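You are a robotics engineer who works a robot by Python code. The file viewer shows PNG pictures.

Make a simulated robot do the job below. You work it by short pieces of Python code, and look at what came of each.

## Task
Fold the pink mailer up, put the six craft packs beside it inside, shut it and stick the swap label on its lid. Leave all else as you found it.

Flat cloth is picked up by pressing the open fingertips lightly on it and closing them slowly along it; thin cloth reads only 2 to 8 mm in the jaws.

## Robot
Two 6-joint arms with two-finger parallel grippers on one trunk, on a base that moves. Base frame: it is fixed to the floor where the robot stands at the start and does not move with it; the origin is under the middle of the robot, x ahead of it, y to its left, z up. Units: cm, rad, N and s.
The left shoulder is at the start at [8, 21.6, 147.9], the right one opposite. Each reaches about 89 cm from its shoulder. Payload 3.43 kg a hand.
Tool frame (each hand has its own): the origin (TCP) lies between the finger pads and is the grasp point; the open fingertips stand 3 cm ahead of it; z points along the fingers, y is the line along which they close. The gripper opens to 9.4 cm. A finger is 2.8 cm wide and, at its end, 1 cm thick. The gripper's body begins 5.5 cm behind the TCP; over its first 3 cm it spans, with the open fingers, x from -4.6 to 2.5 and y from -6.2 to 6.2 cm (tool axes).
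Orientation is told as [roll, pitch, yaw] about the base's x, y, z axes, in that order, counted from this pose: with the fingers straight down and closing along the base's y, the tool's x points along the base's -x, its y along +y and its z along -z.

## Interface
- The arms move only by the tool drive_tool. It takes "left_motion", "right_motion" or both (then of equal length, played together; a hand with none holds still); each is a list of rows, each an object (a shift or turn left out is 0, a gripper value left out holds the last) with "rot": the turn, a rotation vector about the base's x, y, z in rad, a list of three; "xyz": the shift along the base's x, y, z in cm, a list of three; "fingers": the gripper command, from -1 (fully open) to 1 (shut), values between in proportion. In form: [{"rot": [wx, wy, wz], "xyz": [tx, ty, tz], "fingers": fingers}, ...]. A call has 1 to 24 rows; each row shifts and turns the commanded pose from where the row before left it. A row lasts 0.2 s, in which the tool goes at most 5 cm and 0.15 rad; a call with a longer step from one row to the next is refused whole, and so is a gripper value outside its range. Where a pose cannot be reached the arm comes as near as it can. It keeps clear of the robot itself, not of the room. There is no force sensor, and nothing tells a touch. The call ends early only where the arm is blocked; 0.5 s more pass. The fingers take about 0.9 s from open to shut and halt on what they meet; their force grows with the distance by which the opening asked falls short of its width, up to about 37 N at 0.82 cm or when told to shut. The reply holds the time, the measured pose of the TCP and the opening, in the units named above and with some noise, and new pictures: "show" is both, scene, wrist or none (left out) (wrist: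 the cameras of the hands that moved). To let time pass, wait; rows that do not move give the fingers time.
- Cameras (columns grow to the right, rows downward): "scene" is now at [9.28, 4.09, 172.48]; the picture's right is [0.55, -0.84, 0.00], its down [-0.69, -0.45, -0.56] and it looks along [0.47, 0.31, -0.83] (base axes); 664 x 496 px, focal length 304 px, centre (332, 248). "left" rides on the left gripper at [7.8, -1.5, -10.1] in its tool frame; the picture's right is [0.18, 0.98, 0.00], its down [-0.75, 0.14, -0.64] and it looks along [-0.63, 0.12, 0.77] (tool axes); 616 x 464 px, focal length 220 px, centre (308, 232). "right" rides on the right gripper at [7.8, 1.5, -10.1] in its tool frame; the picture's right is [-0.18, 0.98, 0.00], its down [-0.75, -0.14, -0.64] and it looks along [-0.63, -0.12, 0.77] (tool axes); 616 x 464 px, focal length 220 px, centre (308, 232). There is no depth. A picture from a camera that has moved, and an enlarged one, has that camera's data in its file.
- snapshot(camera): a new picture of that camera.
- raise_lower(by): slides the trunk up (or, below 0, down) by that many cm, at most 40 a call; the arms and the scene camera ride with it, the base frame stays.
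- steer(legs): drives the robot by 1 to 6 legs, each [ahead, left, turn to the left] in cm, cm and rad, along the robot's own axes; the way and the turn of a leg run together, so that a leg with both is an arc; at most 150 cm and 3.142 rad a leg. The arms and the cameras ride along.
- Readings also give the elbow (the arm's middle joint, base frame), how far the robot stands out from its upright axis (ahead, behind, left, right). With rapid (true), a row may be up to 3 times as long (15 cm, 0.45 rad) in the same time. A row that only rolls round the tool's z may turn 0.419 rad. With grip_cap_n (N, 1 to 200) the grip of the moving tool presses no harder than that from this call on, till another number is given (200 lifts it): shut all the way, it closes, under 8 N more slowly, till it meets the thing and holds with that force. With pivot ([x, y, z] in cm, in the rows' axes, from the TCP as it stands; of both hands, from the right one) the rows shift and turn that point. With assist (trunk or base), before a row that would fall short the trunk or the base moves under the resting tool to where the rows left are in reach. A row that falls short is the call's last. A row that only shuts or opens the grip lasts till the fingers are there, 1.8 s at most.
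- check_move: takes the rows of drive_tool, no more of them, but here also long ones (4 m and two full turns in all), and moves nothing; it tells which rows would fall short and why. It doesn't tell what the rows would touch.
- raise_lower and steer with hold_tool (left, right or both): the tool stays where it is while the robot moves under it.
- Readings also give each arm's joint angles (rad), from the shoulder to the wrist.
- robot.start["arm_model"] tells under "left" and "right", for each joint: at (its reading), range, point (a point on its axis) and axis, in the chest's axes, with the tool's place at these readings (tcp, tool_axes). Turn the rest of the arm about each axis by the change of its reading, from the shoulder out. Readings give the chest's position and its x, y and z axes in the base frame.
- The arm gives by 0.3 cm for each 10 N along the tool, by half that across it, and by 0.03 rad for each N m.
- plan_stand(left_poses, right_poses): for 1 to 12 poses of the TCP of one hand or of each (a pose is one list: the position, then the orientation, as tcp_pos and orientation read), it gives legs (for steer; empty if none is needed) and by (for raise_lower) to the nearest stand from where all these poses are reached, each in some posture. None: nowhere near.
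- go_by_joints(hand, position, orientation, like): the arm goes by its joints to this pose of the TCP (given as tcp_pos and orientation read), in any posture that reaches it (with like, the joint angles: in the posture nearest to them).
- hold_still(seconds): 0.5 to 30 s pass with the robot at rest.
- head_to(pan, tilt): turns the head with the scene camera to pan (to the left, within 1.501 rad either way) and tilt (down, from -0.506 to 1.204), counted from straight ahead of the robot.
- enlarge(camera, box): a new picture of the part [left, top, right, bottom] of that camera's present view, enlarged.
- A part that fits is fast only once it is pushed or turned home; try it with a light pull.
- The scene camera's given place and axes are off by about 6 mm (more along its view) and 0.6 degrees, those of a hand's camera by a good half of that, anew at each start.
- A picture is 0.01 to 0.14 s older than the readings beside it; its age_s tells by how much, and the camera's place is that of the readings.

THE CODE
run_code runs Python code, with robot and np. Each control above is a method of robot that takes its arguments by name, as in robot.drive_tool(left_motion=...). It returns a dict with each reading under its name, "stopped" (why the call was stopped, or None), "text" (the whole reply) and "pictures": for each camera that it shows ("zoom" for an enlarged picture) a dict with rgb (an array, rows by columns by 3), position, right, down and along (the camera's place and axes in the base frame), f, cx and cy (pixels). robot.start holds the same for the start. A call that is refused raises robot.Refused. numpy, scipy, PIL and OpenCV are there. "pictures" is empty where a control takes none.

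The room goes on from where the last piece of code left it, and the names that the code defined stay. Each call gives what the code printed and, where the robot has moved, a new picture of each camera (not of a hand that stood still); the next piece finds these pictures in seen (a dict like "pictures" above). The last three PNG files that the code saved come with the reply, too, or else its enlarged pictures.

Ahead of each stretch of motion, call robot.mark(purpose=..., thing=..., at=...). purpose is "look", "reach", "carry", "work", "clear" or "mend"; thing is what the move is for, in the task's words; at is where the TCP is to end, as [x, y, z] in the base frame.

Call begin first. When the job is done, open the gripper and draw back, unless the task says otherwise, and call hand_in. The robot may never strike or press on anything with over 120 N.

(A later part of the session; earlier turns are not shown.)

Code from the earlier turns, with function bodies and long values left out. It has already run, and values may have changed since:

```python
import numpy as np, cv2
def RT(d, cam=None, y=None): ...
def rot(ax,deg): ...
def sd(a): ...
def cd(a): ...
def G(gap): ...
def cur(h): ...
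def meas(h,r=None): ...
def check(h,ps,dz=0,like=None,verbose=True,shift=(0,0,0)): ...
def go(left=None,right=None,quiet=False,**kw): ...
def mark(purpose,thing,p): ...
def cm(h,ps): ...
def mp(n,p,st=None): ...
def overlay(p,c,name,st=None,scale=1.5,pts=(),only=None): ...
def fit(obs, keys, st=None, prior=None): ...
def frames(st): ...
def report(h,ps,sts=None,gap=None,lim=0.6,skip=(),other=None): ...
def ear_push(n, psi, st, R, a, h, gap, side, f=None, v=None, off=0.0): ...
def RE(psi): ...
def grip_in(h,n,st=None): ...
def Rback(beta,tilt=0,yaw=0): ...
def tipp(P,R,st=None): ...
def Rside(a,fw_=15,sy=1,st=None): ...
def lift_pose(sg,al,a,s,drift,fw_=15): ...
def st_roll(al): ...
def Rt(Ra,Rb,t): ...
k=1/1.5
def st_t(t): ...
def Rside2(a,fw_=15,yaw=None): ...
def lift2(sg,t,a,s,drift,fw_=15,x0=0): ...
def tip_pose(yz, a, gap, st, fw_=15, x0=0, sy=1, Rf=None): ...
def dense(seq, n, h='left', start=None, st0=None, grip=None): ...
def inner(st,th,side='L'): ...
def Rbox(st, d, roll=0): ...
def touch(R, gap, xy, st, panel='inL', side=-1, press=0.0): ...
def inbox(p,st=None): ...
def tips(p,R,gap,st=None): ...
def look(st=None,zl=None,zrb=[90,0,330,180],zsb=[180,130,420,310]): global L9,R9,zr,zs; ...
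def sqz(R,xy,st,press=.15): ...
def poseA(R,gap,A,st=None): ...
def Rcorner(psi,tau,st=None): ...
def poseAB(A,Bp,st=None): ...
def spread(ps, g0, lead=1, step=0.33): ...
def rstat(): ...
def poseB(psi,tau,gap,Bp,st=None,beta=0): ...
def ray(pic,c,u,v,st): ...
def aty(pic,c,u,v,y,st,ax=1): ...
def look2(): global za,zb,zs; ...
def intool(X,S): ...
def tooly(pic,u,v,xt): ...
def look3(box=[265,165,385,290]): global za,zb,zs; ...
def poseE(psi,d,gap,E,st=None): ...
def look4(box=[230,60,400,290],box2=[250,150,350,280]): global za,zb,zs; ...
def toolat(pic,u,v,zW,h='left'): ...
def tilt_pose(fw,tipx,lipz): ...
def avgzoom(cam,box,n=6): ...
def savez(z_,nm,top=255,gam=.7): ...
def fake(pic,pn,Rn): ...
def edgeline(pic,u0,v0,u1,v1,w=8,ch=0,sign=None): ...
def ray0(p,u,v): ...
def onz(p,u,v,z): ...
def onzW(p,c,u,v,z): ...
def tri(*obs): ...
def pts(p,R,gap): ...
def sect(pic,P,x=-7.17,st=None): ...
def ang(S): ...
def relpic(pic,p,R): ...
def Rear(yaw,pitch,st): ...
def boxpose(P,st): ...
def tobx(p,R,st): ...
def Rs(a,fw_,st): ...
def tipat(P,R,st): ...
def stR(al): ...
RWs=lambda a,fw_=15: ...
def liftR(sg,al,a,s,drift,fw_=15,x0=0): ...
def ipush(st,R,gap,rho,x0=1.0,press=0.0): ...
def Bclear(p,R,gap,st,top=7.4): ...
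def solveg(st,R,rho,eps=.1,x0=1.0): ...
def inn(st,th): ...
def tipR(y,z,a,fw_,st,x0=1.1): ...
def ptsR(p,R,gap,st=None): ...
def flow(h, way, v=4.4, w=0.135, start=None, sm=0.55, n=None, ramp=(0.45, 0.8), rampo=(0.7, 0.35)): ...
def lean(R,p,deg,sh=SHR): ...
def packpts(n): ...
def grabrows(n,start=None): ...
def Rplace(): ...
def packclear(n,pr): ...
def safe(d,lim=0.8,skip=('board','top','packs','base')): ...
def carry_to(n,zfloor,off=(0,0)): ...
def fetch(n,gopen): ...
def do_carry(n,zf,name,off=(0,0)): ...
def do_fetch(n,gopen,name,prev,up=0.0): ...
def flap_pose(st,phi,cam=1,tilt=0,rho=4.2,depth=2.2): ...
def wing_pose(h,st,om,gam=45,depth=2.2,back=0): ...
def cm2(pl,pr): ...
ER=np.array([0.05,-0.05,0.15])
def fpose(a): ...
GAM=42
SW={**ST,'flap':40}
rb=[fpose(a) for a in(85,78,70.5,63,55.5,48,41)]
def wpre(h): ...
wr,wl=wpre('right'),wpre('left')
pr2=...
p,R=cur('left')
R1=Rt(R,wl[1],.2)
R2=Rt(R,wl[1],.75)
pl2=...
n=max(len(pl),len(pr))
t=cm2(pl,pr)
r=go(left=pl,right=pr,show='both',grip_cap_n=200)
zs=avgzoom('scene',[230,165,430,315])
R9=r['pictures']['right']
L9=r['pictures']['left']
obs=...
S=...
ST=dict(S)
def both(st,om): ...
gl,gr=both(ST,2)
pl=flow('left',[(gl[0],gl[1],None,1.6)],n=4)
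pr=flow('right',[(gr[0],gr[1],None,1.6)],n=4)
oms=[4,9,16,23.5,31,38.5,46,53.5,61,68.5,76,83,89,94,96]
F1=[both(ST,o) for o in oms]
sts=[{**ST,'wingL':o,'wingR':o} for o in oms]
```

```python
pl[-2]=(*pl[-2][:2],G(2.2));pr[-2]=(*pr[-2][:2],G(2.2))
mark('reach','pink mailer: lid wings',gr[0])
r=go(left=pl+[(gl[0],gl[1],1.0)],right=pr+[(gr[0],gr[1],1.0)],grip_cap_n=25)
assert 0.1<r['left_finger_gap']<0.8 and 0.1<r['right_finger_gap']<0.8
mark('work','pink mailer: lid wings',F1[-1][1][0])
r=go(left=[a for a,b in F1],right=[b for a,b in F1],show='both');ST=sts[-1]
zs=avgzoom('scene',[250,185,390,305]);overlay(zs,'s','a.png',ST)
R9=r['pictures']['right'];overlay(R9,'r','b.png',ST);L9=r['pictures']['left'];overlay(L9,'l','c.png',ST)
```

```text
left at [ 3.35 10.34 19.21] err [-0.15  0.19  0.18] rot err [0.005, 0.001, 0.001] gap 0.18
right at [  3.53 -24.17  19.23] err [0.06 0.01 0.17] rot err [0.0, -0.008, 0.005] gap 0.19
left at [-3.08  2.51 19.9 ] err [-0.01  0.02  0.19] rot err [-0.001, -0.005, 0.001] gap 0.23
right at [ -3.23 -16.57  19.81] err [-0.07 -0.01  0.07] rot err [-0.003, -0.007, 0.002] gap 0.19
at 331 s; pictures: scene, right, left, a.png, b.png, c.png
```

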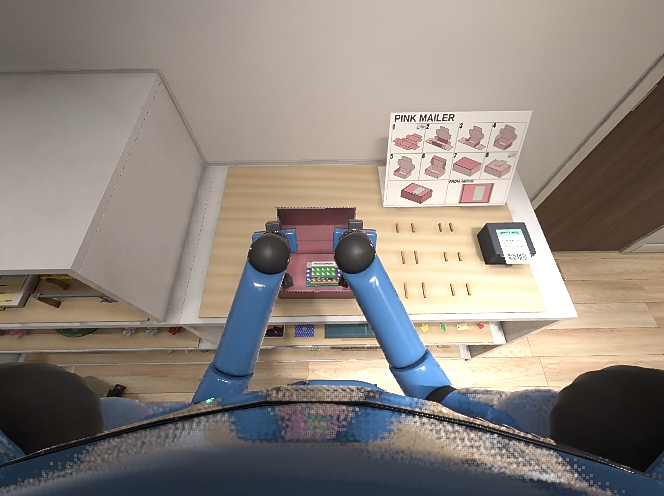

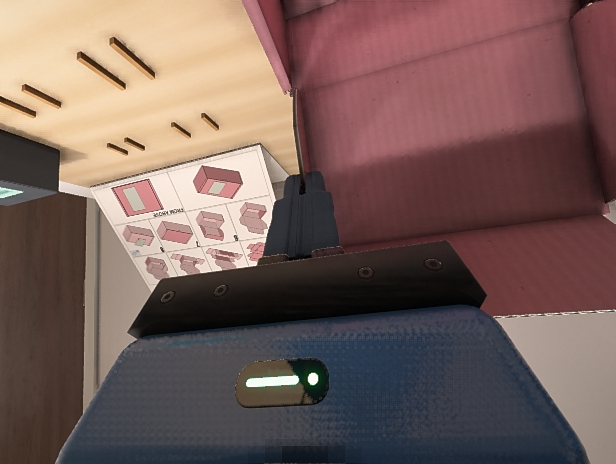

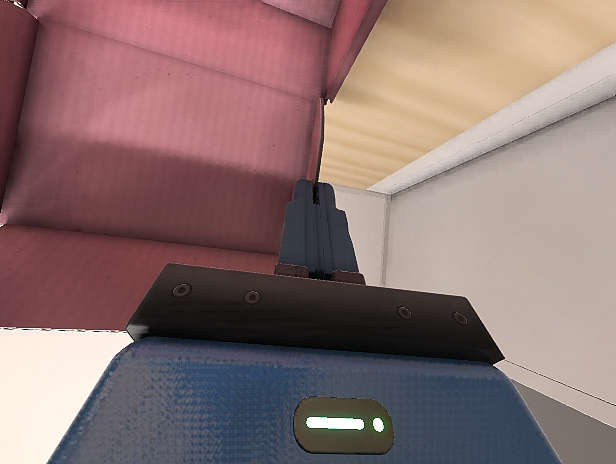

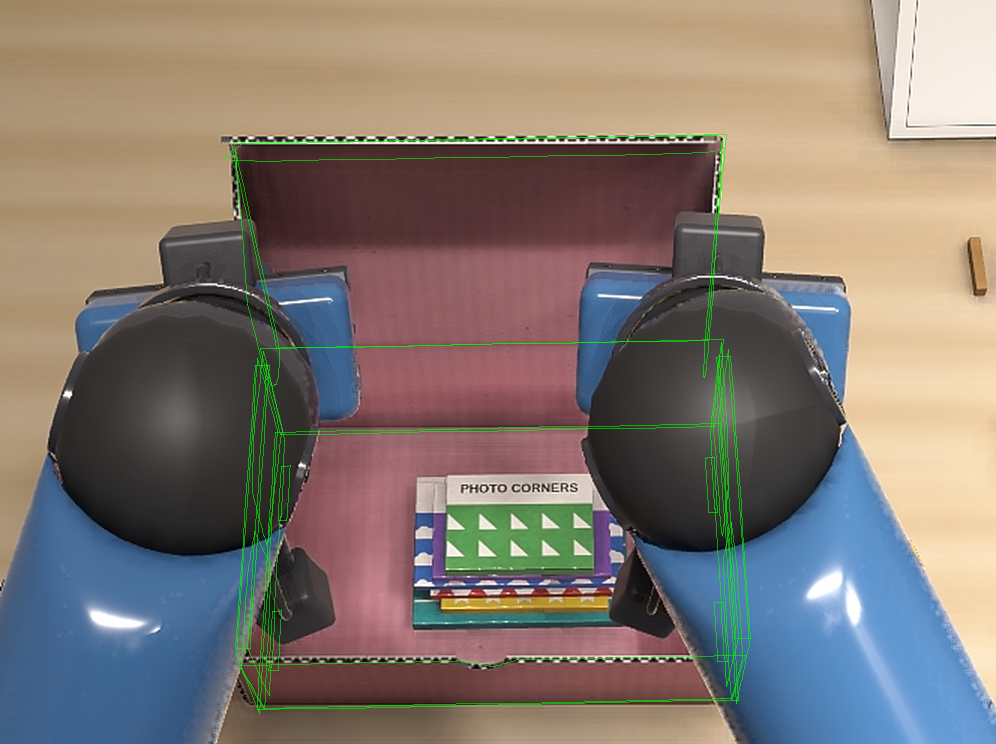

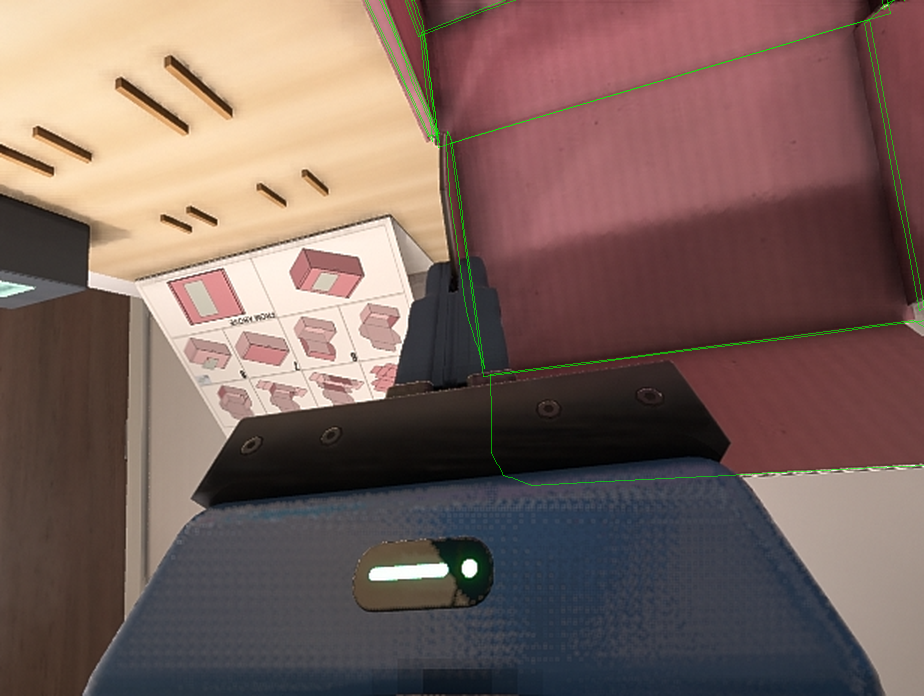

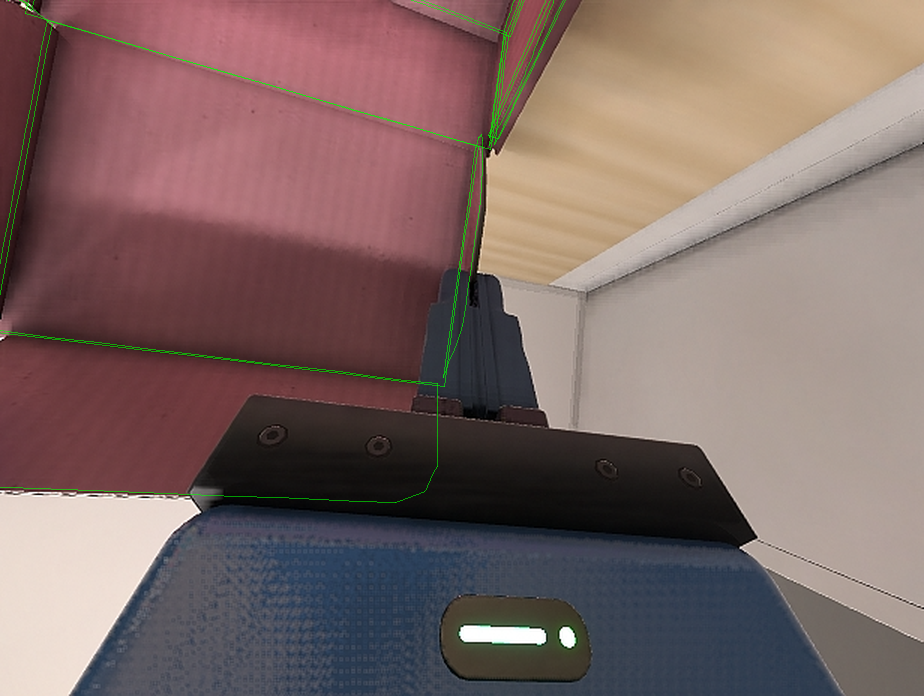

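```python
zr=avgzoom('right',[255,60,345,190],4);savez(zr,'a.png',top=200)
zl=avgzoom('left',[275,65,365,195],4);savez(zl,'b.png',top=200)
zr2=avgzoom('right',[270,70,320,120],4);savez(zr2,'c.png',top=200)
```

```text
at 331 s; pictures: a.png, b.png, c.png
```

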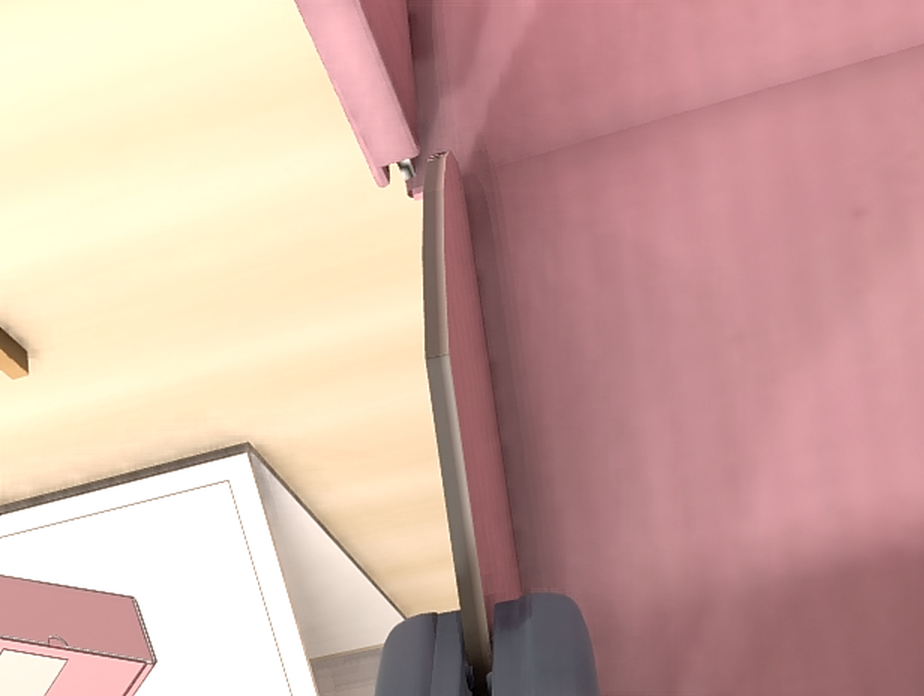

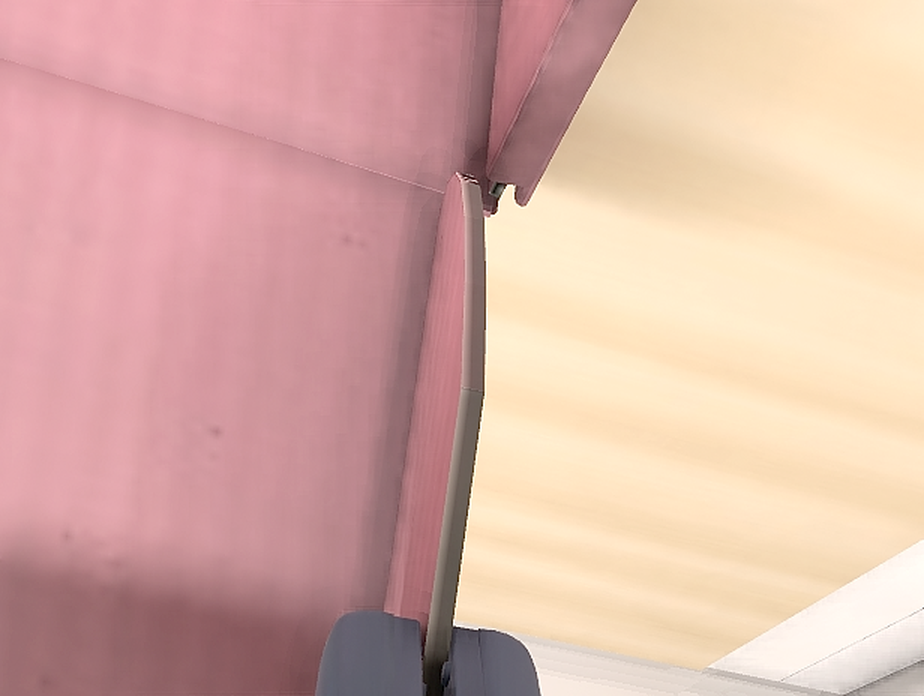

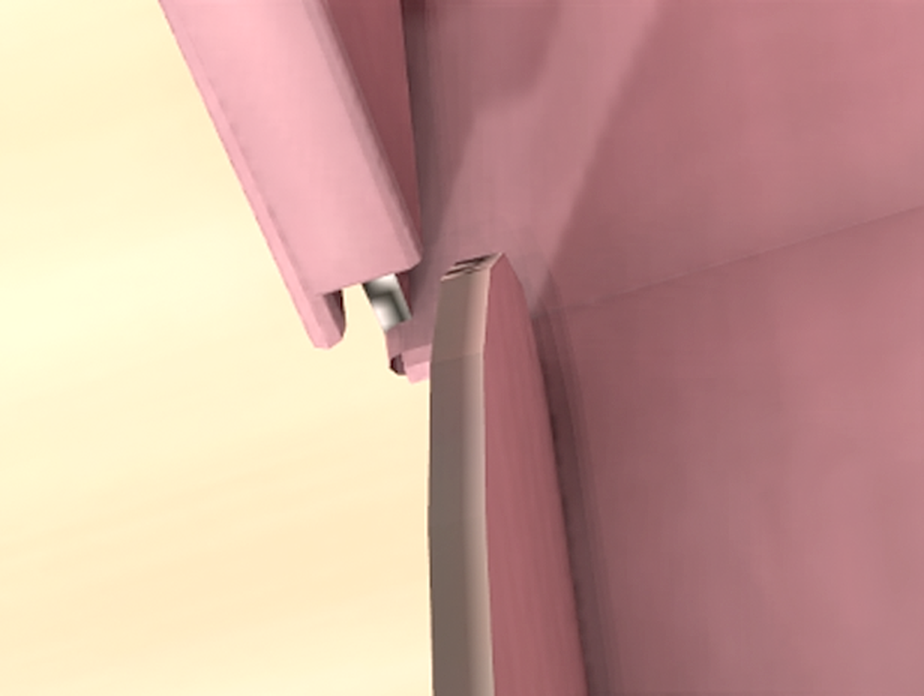

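```python
lams=[2,6,11.5,17.5,23.5,29.5,35.5,40.5,44,45.5]
sts=[{**ST,'lid':l} for l in lams];F2=[both(s,96) for s in sts]
pl=[a for a,b in F2];pr=[b for a,b in F2]
safe(report('left',pl,sts,gap=.25,lim=2.5,other=pr),skip=('wingL',));safe(report('right',pr,sts,gap=.25,lim=2.5),skip=('wingR',));check('left',pl);check('right',pr);t=cm2(pl,pr);print(t);assert 'short' not in t
mark('work','pink mailer: lid',pr[-1][0])
r=go(left=pl,right=pr,show='both');ST=sts[-1]
zs=avgzoom('scene',[250,205,390,325]);overlay(zs,'s','a.png',ST)
R9=r['pictures']['right'];overlay(R9,'r','b.png',ST);L9=r['pictures']['left'];overlay(L9,'l','c.png',ST)
```

```text
left near: f+/wingL 0.1@0, f-/wingL 0.2@9, F+/wingL 0.2@0, F-/wingL 0.3@1
right near: f+/wingR 0.1@6, f-/wingR 0.1@0, F+/wingR 0.3@0, F-/wingR 0.3@0
left rows 10 margin (np.float64(0.44), 'row', 1, 'joint', 4) max joint step 0.31 wrist dist 51.5 end q [-0.63 -0.4   0.    1.66 -1.85 -0.77  2.06]
right rows 10 margin (np.float64(0.53), 'row', 1, 'joint', 4) max joint step 0.25 wrist dist 53.1 end q [-0.83 -0.3   0.    1.58 -1.75 -0.9   1.97]
every row is in reach
left at [-10.38   2.47  11.87] err [-0.03  0.02 -0.03] rot err [-0.0, -0.002, -0.004] gap 0.21
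right at [-10.43 -16.49  12.13] err [0.01 0.1  0.2 ] rot err [-0.009, -0.006, 0.003] gap 0.19
at 333 s; pictures: scene, right, left, a.png, b.png, c.png
```

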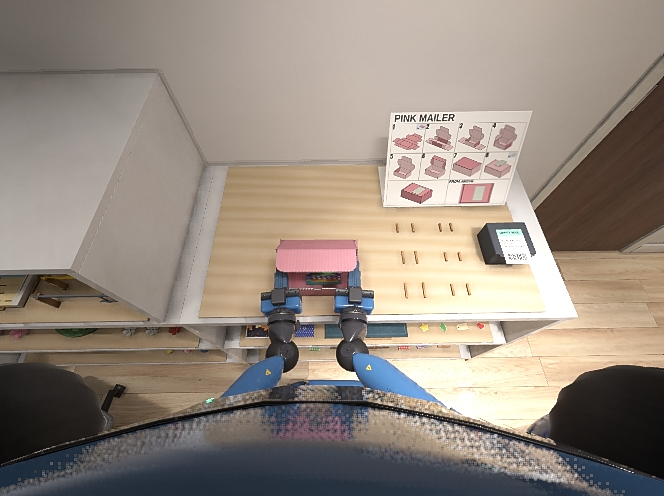

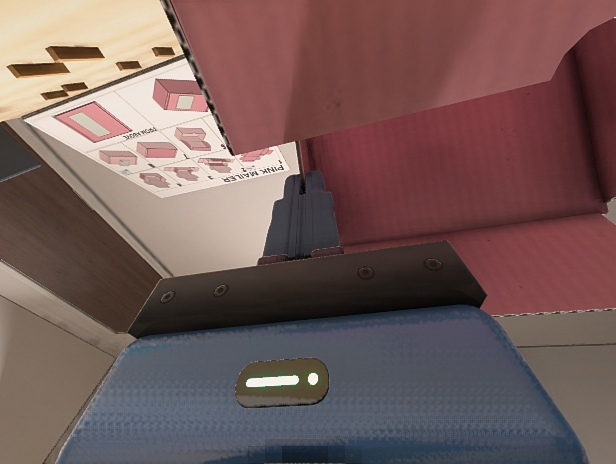

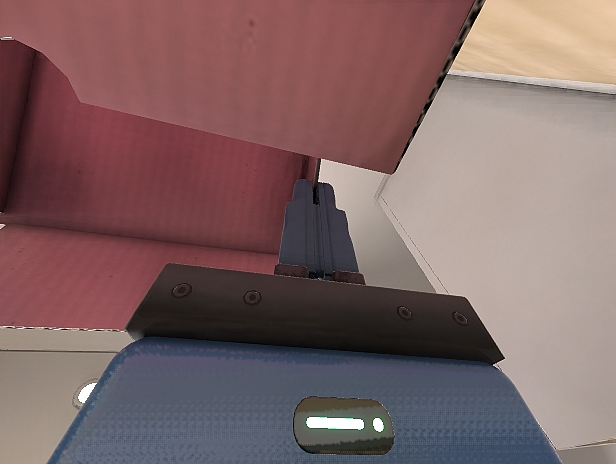

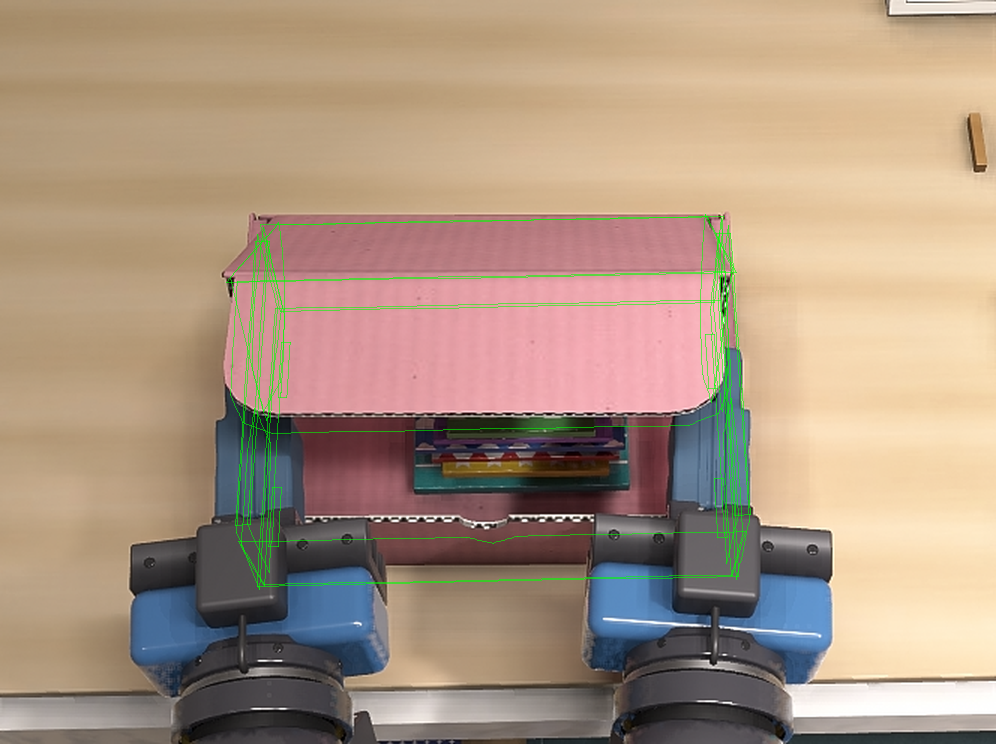

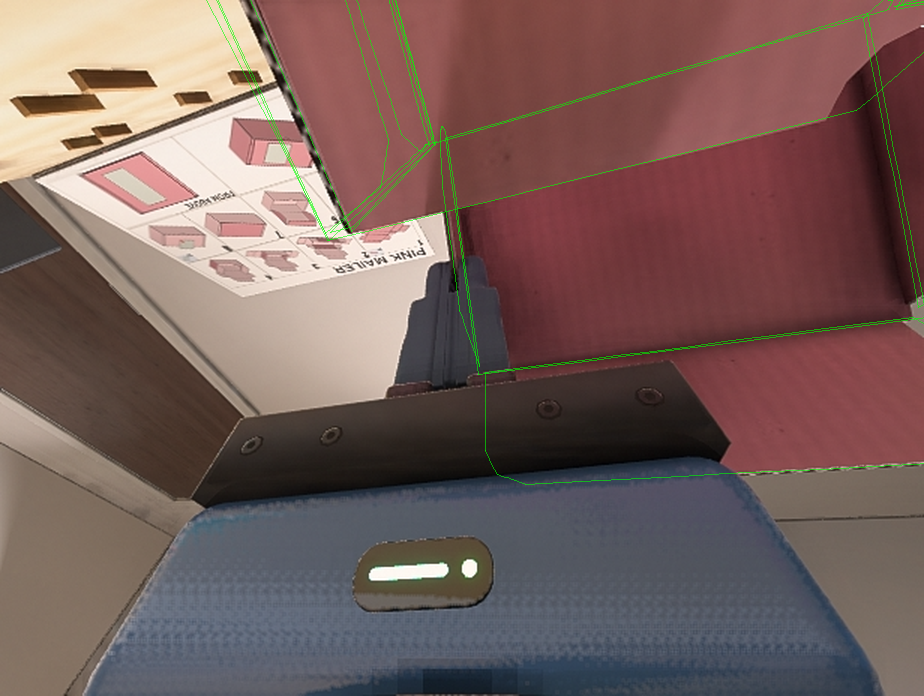

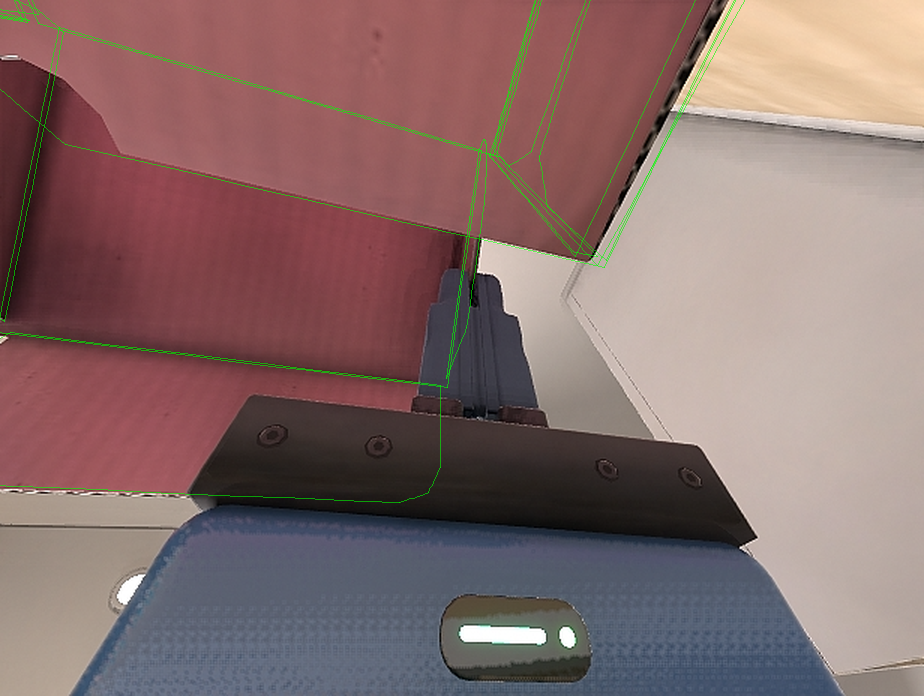

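```python
obs=[(zs,'s','lid',(29.15,10.28,-.25),223*k,274*k),(zs,'s','lid',(29.15,-10.28,-.25),733*k,272*k),(zs,'s','flap',(36,8,-.12),272*k,415*k),(zs,'s','flap',(36,-8,-.12),681*k,412*k),(zs,'s','front',(-14.68,1.12,-.12),459*k,519*k),(zs,'s','front',(-14.68,-1.12,-.12),508*k,518*k),(zs,'s','outL',(7.53,18.73,-.2),251*k,214*k),(zs,'s','outR',(7.53,-18.73,-.2),728*k,213*k),(zs,'s','front',(-7.4,0,-.25),484*k,564*k),
(R9,'r','front',(-14.68,-11.07,-.25),352*k,233*k),(R9,'r','front',(-14.68,-1.12,-.25),826*k,121*k),(L9,'l','front',(-14.68,11.07,-.25),587*k,261*k),(L9,'l','front',(-14.68,1.12,-.25),121*k,154*k),(R9,'r','lid',(29.15,10.28),912*k,316*k),(L9,'l','lid',(29.15,-10.28),8*k,335*k),(R9,'r','flap',(36,0),900*k,466*k)]
S=fit(obs[:-1],['x','y','yaw','back','lid','front','flap'],{**ST,'back':91,'lid':38.5,'x':-4.8},{'back':.02})
overlay(zs,'s','a.png',S);ST=dict(S)
z1=avgzoom('scene',[268,228,298,262]);savez(z1,'b.png',gam=1)
z2=avgzoom('scene',[338,228,368,262]);savez(z2,'c.png',gam=1)
print(tobx(*meas('left'),ST)[0],inbox(mp('lid',[14.83,0],ST)),inbox(mp('lid',[29.15,0],ST)),inbox(mp('flap',[36,0],ST)),inbox(mp('front',[-14.68,0],ST)))
```

```text
{'x': -4.74, 'y': -6.92, 'yaw': -0.68, 'back': 90.62, 'lid': 37.93, 'front': 86.78, 'flap': 47.43} res cm [0.0, -0.45, 0.02, -0.47, -0.26, 0.03, 0.08, 0.06, 0.13, -0.15, 0.22, -0.12, 0.22, 0.06, 0.19, -0.01, 0.47, 0.16, -0.16, -0.13, 0.2, -0.52, 0.21, -0.26, 0.01, -0.37, 0.34, -0.02, -0.1, -0.0]
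[-5.75  9.33 11.92] [7.24 0.   7.27] [-1.68  0.   18.47] [-8.44  0.   18.91] [-7.71 -0.    7.17]
at 333 s; pictures: a.png, b.png, c.png
```

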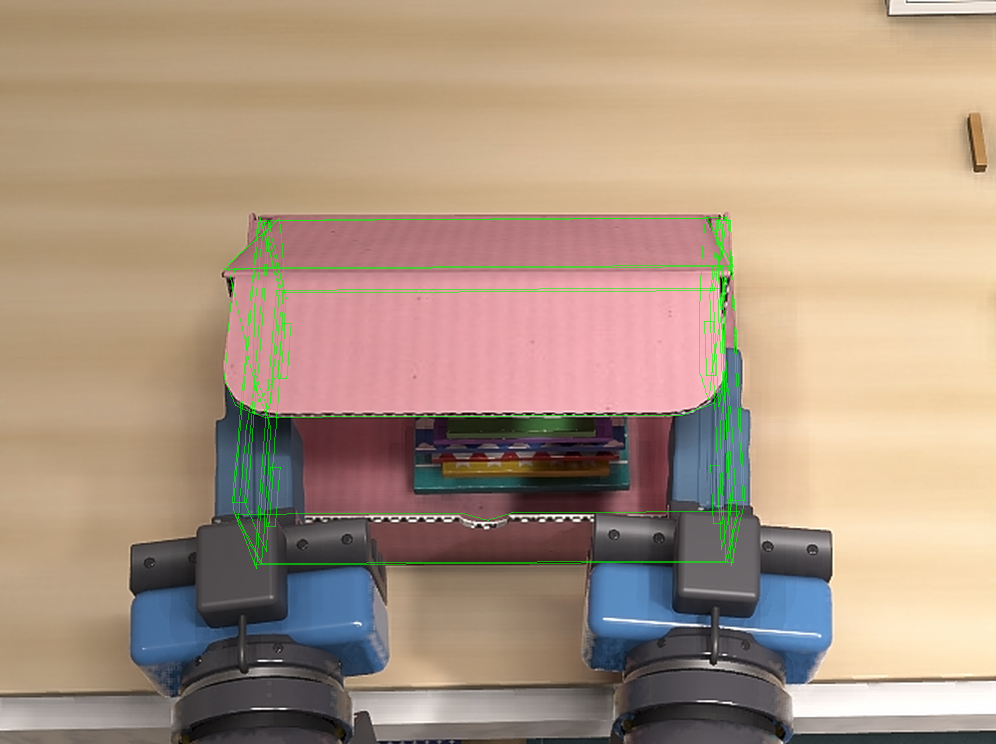

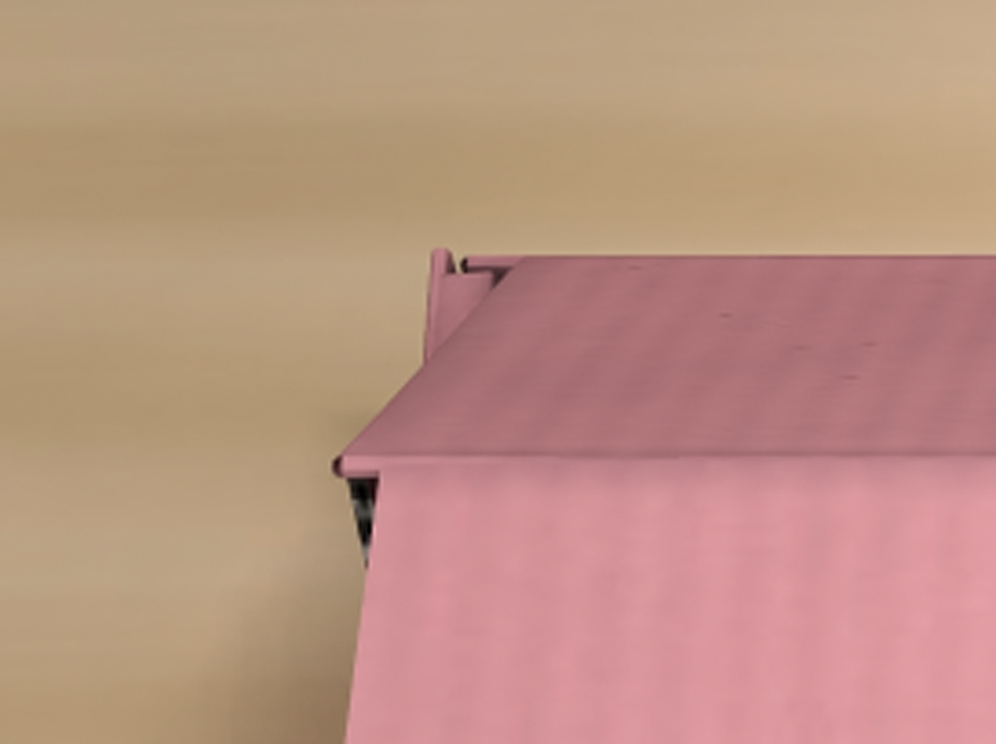

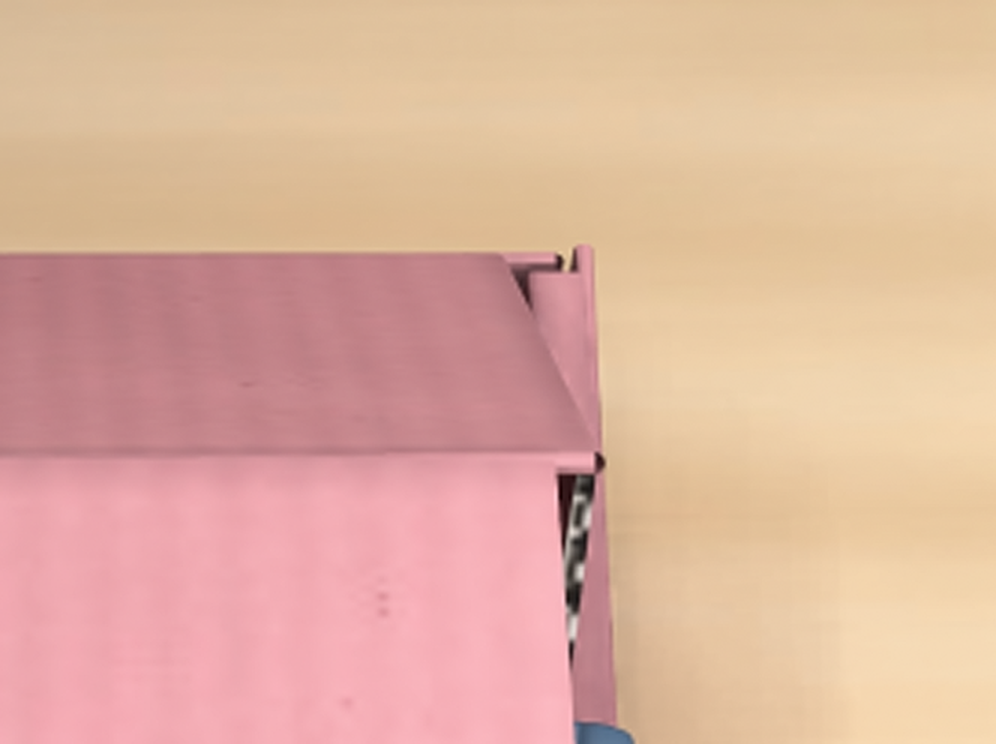

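```python
ST.update(front=86,wingR=89.5)
def stL(e,phi,st=None):
    st=st or ST;return {**st,'lid':180-e-st['back'],'flap':phi}
def Rvb(tau,st): return frames(st)['base'][0]@RT([sd(tau),0,-cd(tau)],cam=[0,-1,0])
def f1clear(p,R,gap,st):
    P=np.array([(0,-gap/2,z) for z in np.linspace(3,.45,10)]+[(0,-gap/2+.23,z) for z in np.linspace(.4,-5.5,20)]+[(0,-gap/2-1,3)])@R.T+p
    F=frames(st)['lid'];Q=(P-F[1])@F[0];Q=Q[Q[:,0]<29.2]
    return float((-Q[:,2]-.25).min()) if len(Q) else 9.
def vpose(e,phi,gap=5.2,rho=4.6,y0=-1.0,tau=None,off=0,st=None):
    s=stL(e,phi,st);F=frames(s)['flap'];c=F[0]@np.array([29.15+rho,y0,-.25-off])+F[1]
    for t in ([tau] if tau else np.arange(12,70,.5)):
        R=Rvb(t,s);p=c-R@np.array([0,gap/2,3])
        if f1clear(p,R,gap,s)>.15: break
    return (p,R,None),s,t
for e,phi in((51,47),(50,62),(46,85),(38,98),(31,105),(22,105)):
    q,s,t=vpose(e,phi);print(e,phi,t,inbox(q[0]),round(f1clear(q[0],q[1],5.2,s),2),'tip',inbox(mp('flap',[36,0,-.25],s)),end=' ');check('right',[q],like=[-.5,.1,0,2,-.2,-1.4,-.9]);report('right',[q],s,gap=5.2,lim=1.2,other=[(*cur('left'),None)] if e>48 else None)
q0,s0,_=vpose(51,47.4,off=1.0);q1,s1,_=vpose(50,60)
p,R=cur('right');Rq=q0[1]
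way=[(p-R[:,2]*4.0+[0,-.3,0.3],R,None,2.2),(p+[-8.2,-.5,4.5],Rt(R,Rq,.2),None,3),(p+[-8.0,2.5,11.0],Rt(R,Rq,.6),G(5.2)),(q0[0]+[-1.5,-1,2.2],Rt(R,Rq,.95),None),(q0[0],Rq,None,1.6)]
pr=[(p,R,G(2.6)),(p,R,None)]+flow('right',way)
report('right',pr[2:],ST,gap=2.6,lim=2.0,other=[(*cur('left'),None)]);check('right',pr);print(len(pr),cm('right',pr))
```

```text
51 47 12.0 [-4.35 -1.   22.4 ] 9.0 tip [-8.52  0.   19.09] right rows 1 margin (np.float64(-0.02), 'row', 0, 'joint', 6) max joint step 0 wrist dist 44.5 end q [-0.64  0.25  0.    1.95 -0.14 -2.02 -1.01]
right near: f+/flap -0.0@0
50 62 12.0 [-4.5  -1.   20.96] 0.45 tip [-8.62  0.   17.02] right rows 1 margin (np.float64(0.02), 'row', 0, 'joint', 6) max joint step 0 wrist dist 45.0 end q [-0.65  0.23  0.    1.93 -0.13 -1.98 -1.  ]
right near: f+/flap 0.1@0, f-/flap 0.6@0, f-/lid 0.6@0
46 85 23.5 [-5.11 -1.   18.64] 0.15 tip [-8.05  0.   13.44] right rows 1 margin (np.float64(0.26), 'row', 0, 'joint', 6) max joint step 0 wrist dist 43.7 end q [-0.72  0.1   0.    1.98 -0.27 -1.75 -0.96]
right near: f+/flap 0.2@0, f-/lid 0.3@0, f-/flap 0.7@0
38 98 32.0 [-5.78 -1.   16.16] 0.16 tip [-7.52 -0.   10.29] right rows 1 margin (np.float64(0.46), 'row', 0, 'joint', 6) max joint step 0 wrist dist 43.9 end q [-0.78 -0.    0.    1.97 -0.38 -1.55 -0.87]
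right near: f+/flap 0.2@0, f-/lid 0.3@0, f-/flap 1.1@0, F-/flap 1.2@0, F-/lid 1.2@0
31 105 36.0 [-6.03 -1.   14.28] 0.15 tip [-6.99  0.    8.16] right rows 1 margin (np.float64(0.58), 'row', 0, 'joint', 6) max joint step 0 wrist dist 44.9 end q [-0.81 -0.05  0.    1.93 -0.44 -1.43 -0.81]
right near: f+/flap 0.2@0, f-/lid 0.3@0
22 105 45.0 [-6.95 -1.   12.11] 0.15 tip [-6.94 -0.    5.91] right rows 1 margin (np.float64(0.69), 'row', 0, 'joint', 4) max joint step 0 wrist dist 46.3 end q [-0.89 -0.13  0.    1.88 -0.61 -1.25 -0.65]
right near: f+/flap 0.2@0, f-/lid 0.3@0, f+/front 0.6@0
right near: f+/flap 0.8@19, f-/wingR 0.8@0, f+/wingR 1.6@0, F-/wingR 1.6@0
right rows 22 margin (np.float64(-0.06), 'row', 19, 'joint', 6) max joint step 0.33 wrist dist 53.1 end q [-0.64  0.26  0.    1.96 -0.14 -2.05 -1.02]
22 right hand would fall short: row 19, 20 (row 19: joint 5 at its end (1 is at the shoulder); short by 0.3 cm and 0.017 rad; the last pose is in reach with the trunk moved by 5.0 cm; with assist the robot looks for a place from which the rows are in reach)
at 333 s; pictures: scene
```

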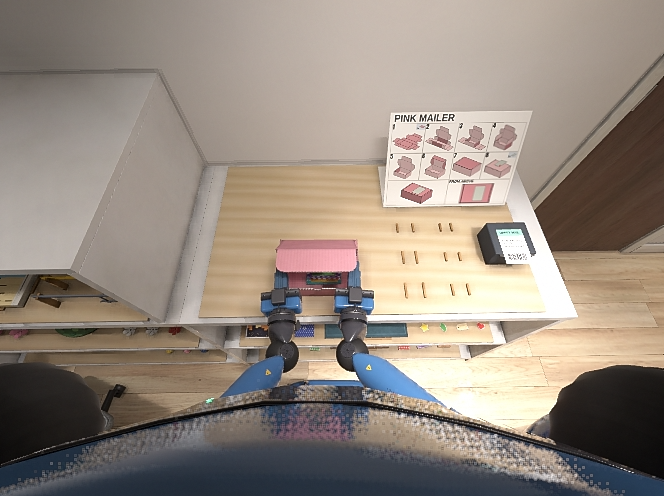

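```python
q0,s0,_=vpose(51,47.4,off=1.2,tau=22);q1,s1,_=vpose(50.5,56,tau=22)
p,R=cur('right');Rq=q0[1]
way=[(p-R[:,2]*4.0+[0,-.3,0.3],R,None,2.2),(p+[-8.2,-.5,4.5],Rt(R,Rq,.2),None,3),(p+[-8.0,2.5,11.0],Rt(R,Rq,.6),G(5.2)),(q0[0]+[-1.5,-1,1.8],Rt(R,Rq,.95),None),(q0[0],Rq,None,1.8),(q1[0]-[0,0,.1],Rq,None,1.2)]
pr=[(p,R,G(2.6)),(p,R,None)]+flow('right',way)
safe(report('right',pr[2:-3],ST,gap=2.6,lim=2.0,other=[(*cur('left'),None)]),lim=.7);check('right',pr);t=cm('right',pr);print(len(pr),t);assert 'short' not in t
mark('reach','pink mailer: tuck flap',pr[-1][0])
r=go(right=pr,show='both',grip_cap_n=200);ST={**s1,'flap':60};print('left err',meas('left')[0]-cur('left')[0])
zs=avgzoom('scene',[250,205,390,325]);overlay(zs,'s','a.png',ST)
R9=r['pictures']['right'];overlay(R9,'r','b.png',ST);L9=robot.snapshot(camera='left')['pictures']['left'];overlay(L9,'l','c.png',ST)
```

```text
right near: f-/wingR 0.8@0, f+/flap 1.0@17, f+/wingR 1.6@0, F-/wingR 1.6@0
right rows 23 margin (np.float64(0.08), 'row', 19, 'joint', 6) max joint step 0.3 wrist dist 53.1 end q [-0.71  0.15  0.    2.03 -0.25 -1.87 -0.99]
23 every row is in reach
right at [-9.71 -7.83 21.79] err [0.14 0.03 0.1 ] rot err [0.004, 0.001, 0.001] gap 5.2
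left err [-0.12  0.01  0.11]
at 339 s; pictures: scene, right, left, a.png, b.png, c.png
```

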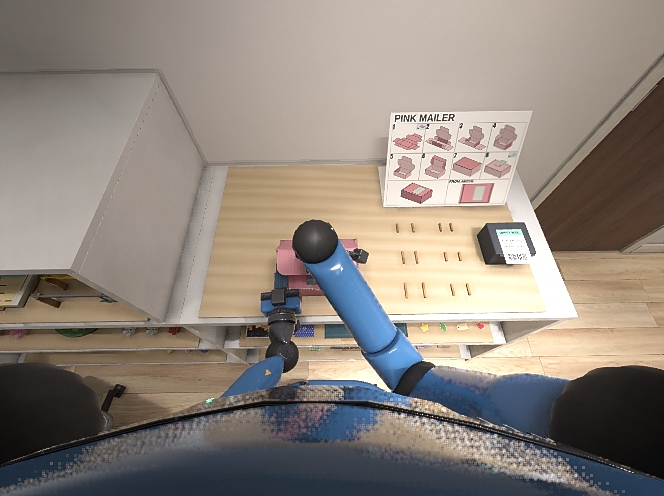

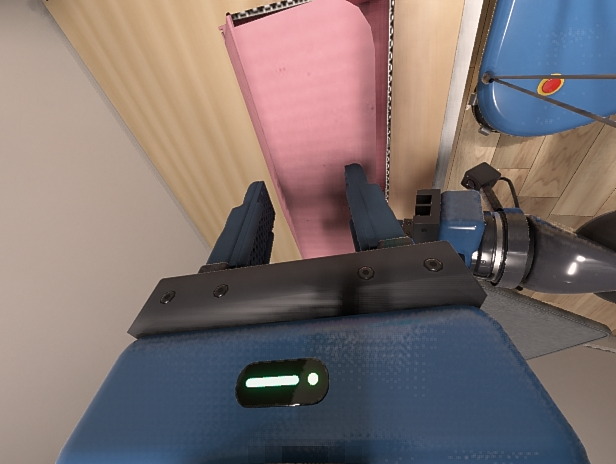

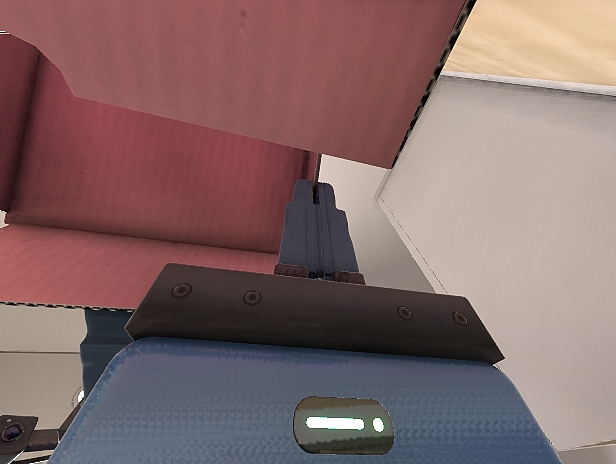

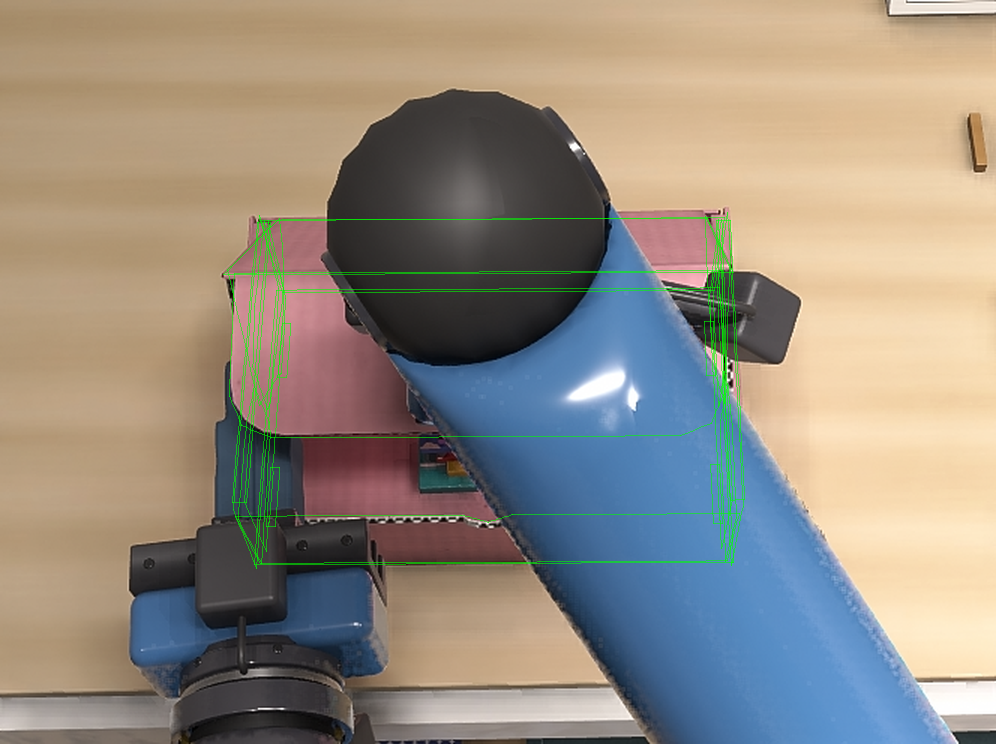

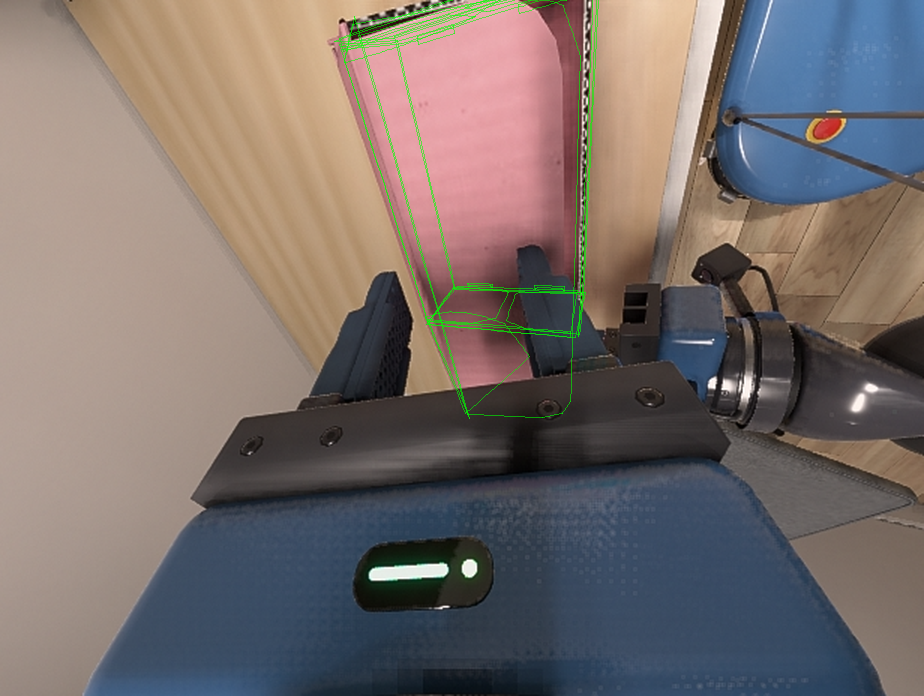

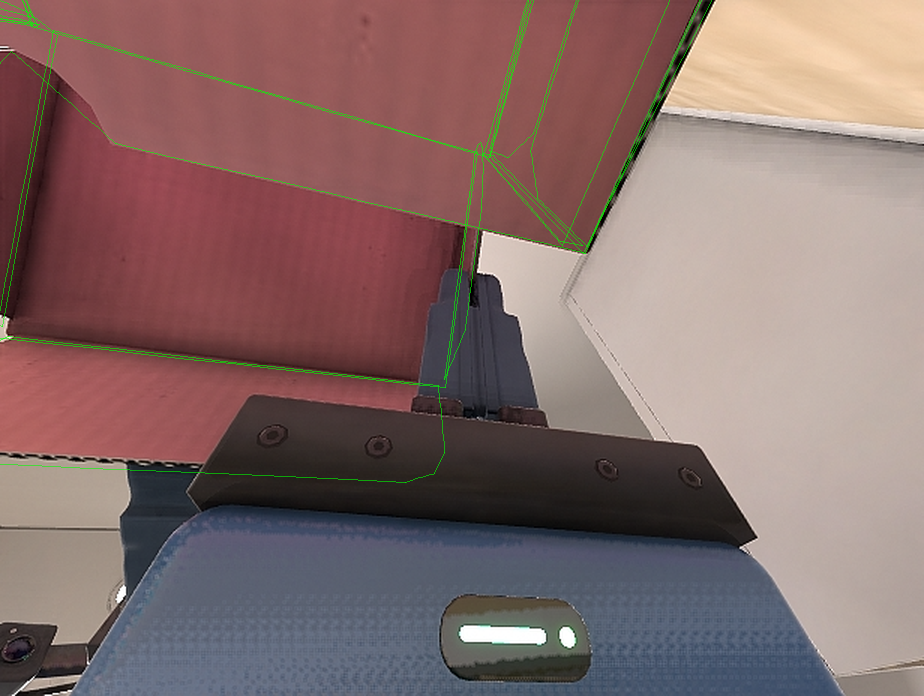

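```python
obs=[(zs,'s','lid',(29.15,10.28,-.1),223*k,274*k),(zs,'s','flap',(36,8,-.12),274*k,435*k),(zs,'s','front',(-14.68,1.12,-.12),464*k,519*k),(zs,'s','outL',(7.53,18.73,-.12),252*k,217*k),(zs,'s','outR',(7.53,-18.73,-.12),727*k,209*k),(zs,'s','front',(-7.4,0,-.25),488*k,563*k),
(L9,'l','front',(-14.68,11.07,-.25),580*k,252*k),(L9,'l','front',(-14.68,1.12,-.25),111*k,144*k),(L9,'l','lid',(29.15,-10.28),9*k,337*k),(R9,'r','lid',(29.15,-10.28,-.1),343*k,22*k),(R9,'r','outR',(7.53,-18.73,-.12),331*k,42*k),(R9,'r','flap',(36,-8,-.12),557*k,37*k)]
S=fit(obs,['x','y','yaw','back','lid','front','flap'],{**ST,'flap':65,'yaw':0},{'back':.02,'front':.02});ST=dict(S)
overlay(R9,'r','b.png',ST);overlay(L9,'l','c.png',ST)
pm_,Rm_=meas('right');F=frames(ST)['flap']
for nm,q in(('pad',[0,2.6,3]),('outer',[0,3.6,3])): print(nm,((pm_+Rm_@q)-F[1])@F[0]-[29.15,0,0])
print('elev',180-ST['lid']-ST['back'])
def Rpress(st,fw_=45,a=15): return frames(st)['base'][0]@rot([1,0,0],-a)@RT([sd(fw_),0,-cd(fw_)],cam=[-1,0,0])
Rp=Rpress(ST);gp=7.5
cA=mp('base',[-5.2,10.85,7.66],ST);pp=cA-Rp@np.array([1.4,-gp/2-1.0,3])
for nm,q in(('A in',(1.4,-gp/2-1,3)),('A pad',(1.4,-gp/2,3)),('A in top',(-1.4,-gp/2-1,3)),('A step',(1.4,-gp/2-1.6,.5)),('A step top',(-1.4,-gp/2-1.6,.5)),('rail end',(2.5,-6.2,-5.5)),('rail end top',(-2.5,-6.2,-5.5))): print(nm,inbox(pp+Rp@q))
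for e,phi in((50,65),(46,85),(38,98),(31,105),(22,105),(10,97)): report('left',[(pp,Rp,None)],{**stL(e,phi),'wingL':89.5},gap=gp,lim=1.2,other=[vpose(e,phi)[0]] if e>20 else None)
```

```text
{'x': -4.66, 'y': -6.91, 'yaw': 0.61, 'back': 92.01, 'lid': 35.96, 'front': 87.51, 'flap': 59.05} res cm [-0.01, -0.15, -0.0, -0.12, 0.07, -0.3, 0.04, 0.06, -0.04, -0.11, 0.43, 0.12, 0.1, 0.09, -0.18, -0.08, -0.21, -0.09, -0.3, -0.08, 0.03, 0.23, 0.36, 0.64]
pad [ 4.71 -0.82 -0.15]
outer [ 5.67 -0.8   0.11]
elev 52.02999999999999
A in [-5.2  10.85  7.66]
A pad [-5.2  11.82  7.4 ]
A in top [-3.22 11.36  9.57]
A step [-6.97 10.73  9.52]
A step top [-4.99 11.24 11.44]
rail end [-11.99  10.8   13.09]
rail end top [-8.45 11.72 16.5 ]
left near: f-/outL 0.3@0, f-/spL 0.3@0, f-/inL 0.4@0, f-/fearL 0.6@0, F-/wingL 1.0@0, f-/wingL 1.0@0
left near: f-/outL 0.3@0, f-/spL 0.3@0, f-/inL 0.4@0, f-/fearL 0.6@0, F-/wingL 0.8@0, f-/wingL 0.9@0
left near: f-/outL 0.3@0, f-/spL 0.3@0, f-/inL 0.4@0, f-/fearL 0.6@0, f-/wingL 0.7@0, F-/wingL 0.8@0
left near: f-/outL 0.3@0, f-/spL 0.3@0, f-/inL 0.4@0, f-/wingL 0.5@0, f-/fearL 0.6@0, F-/wingL 0.8@0, F-/flap 1.1@0
left near: f-/outL 0.3@0, f-/spL 0.3@0, f-/inL 0.4@0, f-/wingL 0.5@0, f-/fearL 0.6@0, F-/wingL 0.7@0, F-/flap 1.0@0, F-/lid 1.2@0
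left near: f-/outL 0.3@0, f-/spL 0.3@0, f-/inL 0.4@0, F-/lid 0.5@0, F-/wingL 0.6@0, f-/wingL 0.6@0, f-/fearL 0.6@0, F-/flap 0.9@0, f-/lid 1.0@0
at 339 s; pictures: b.png, c.png
```

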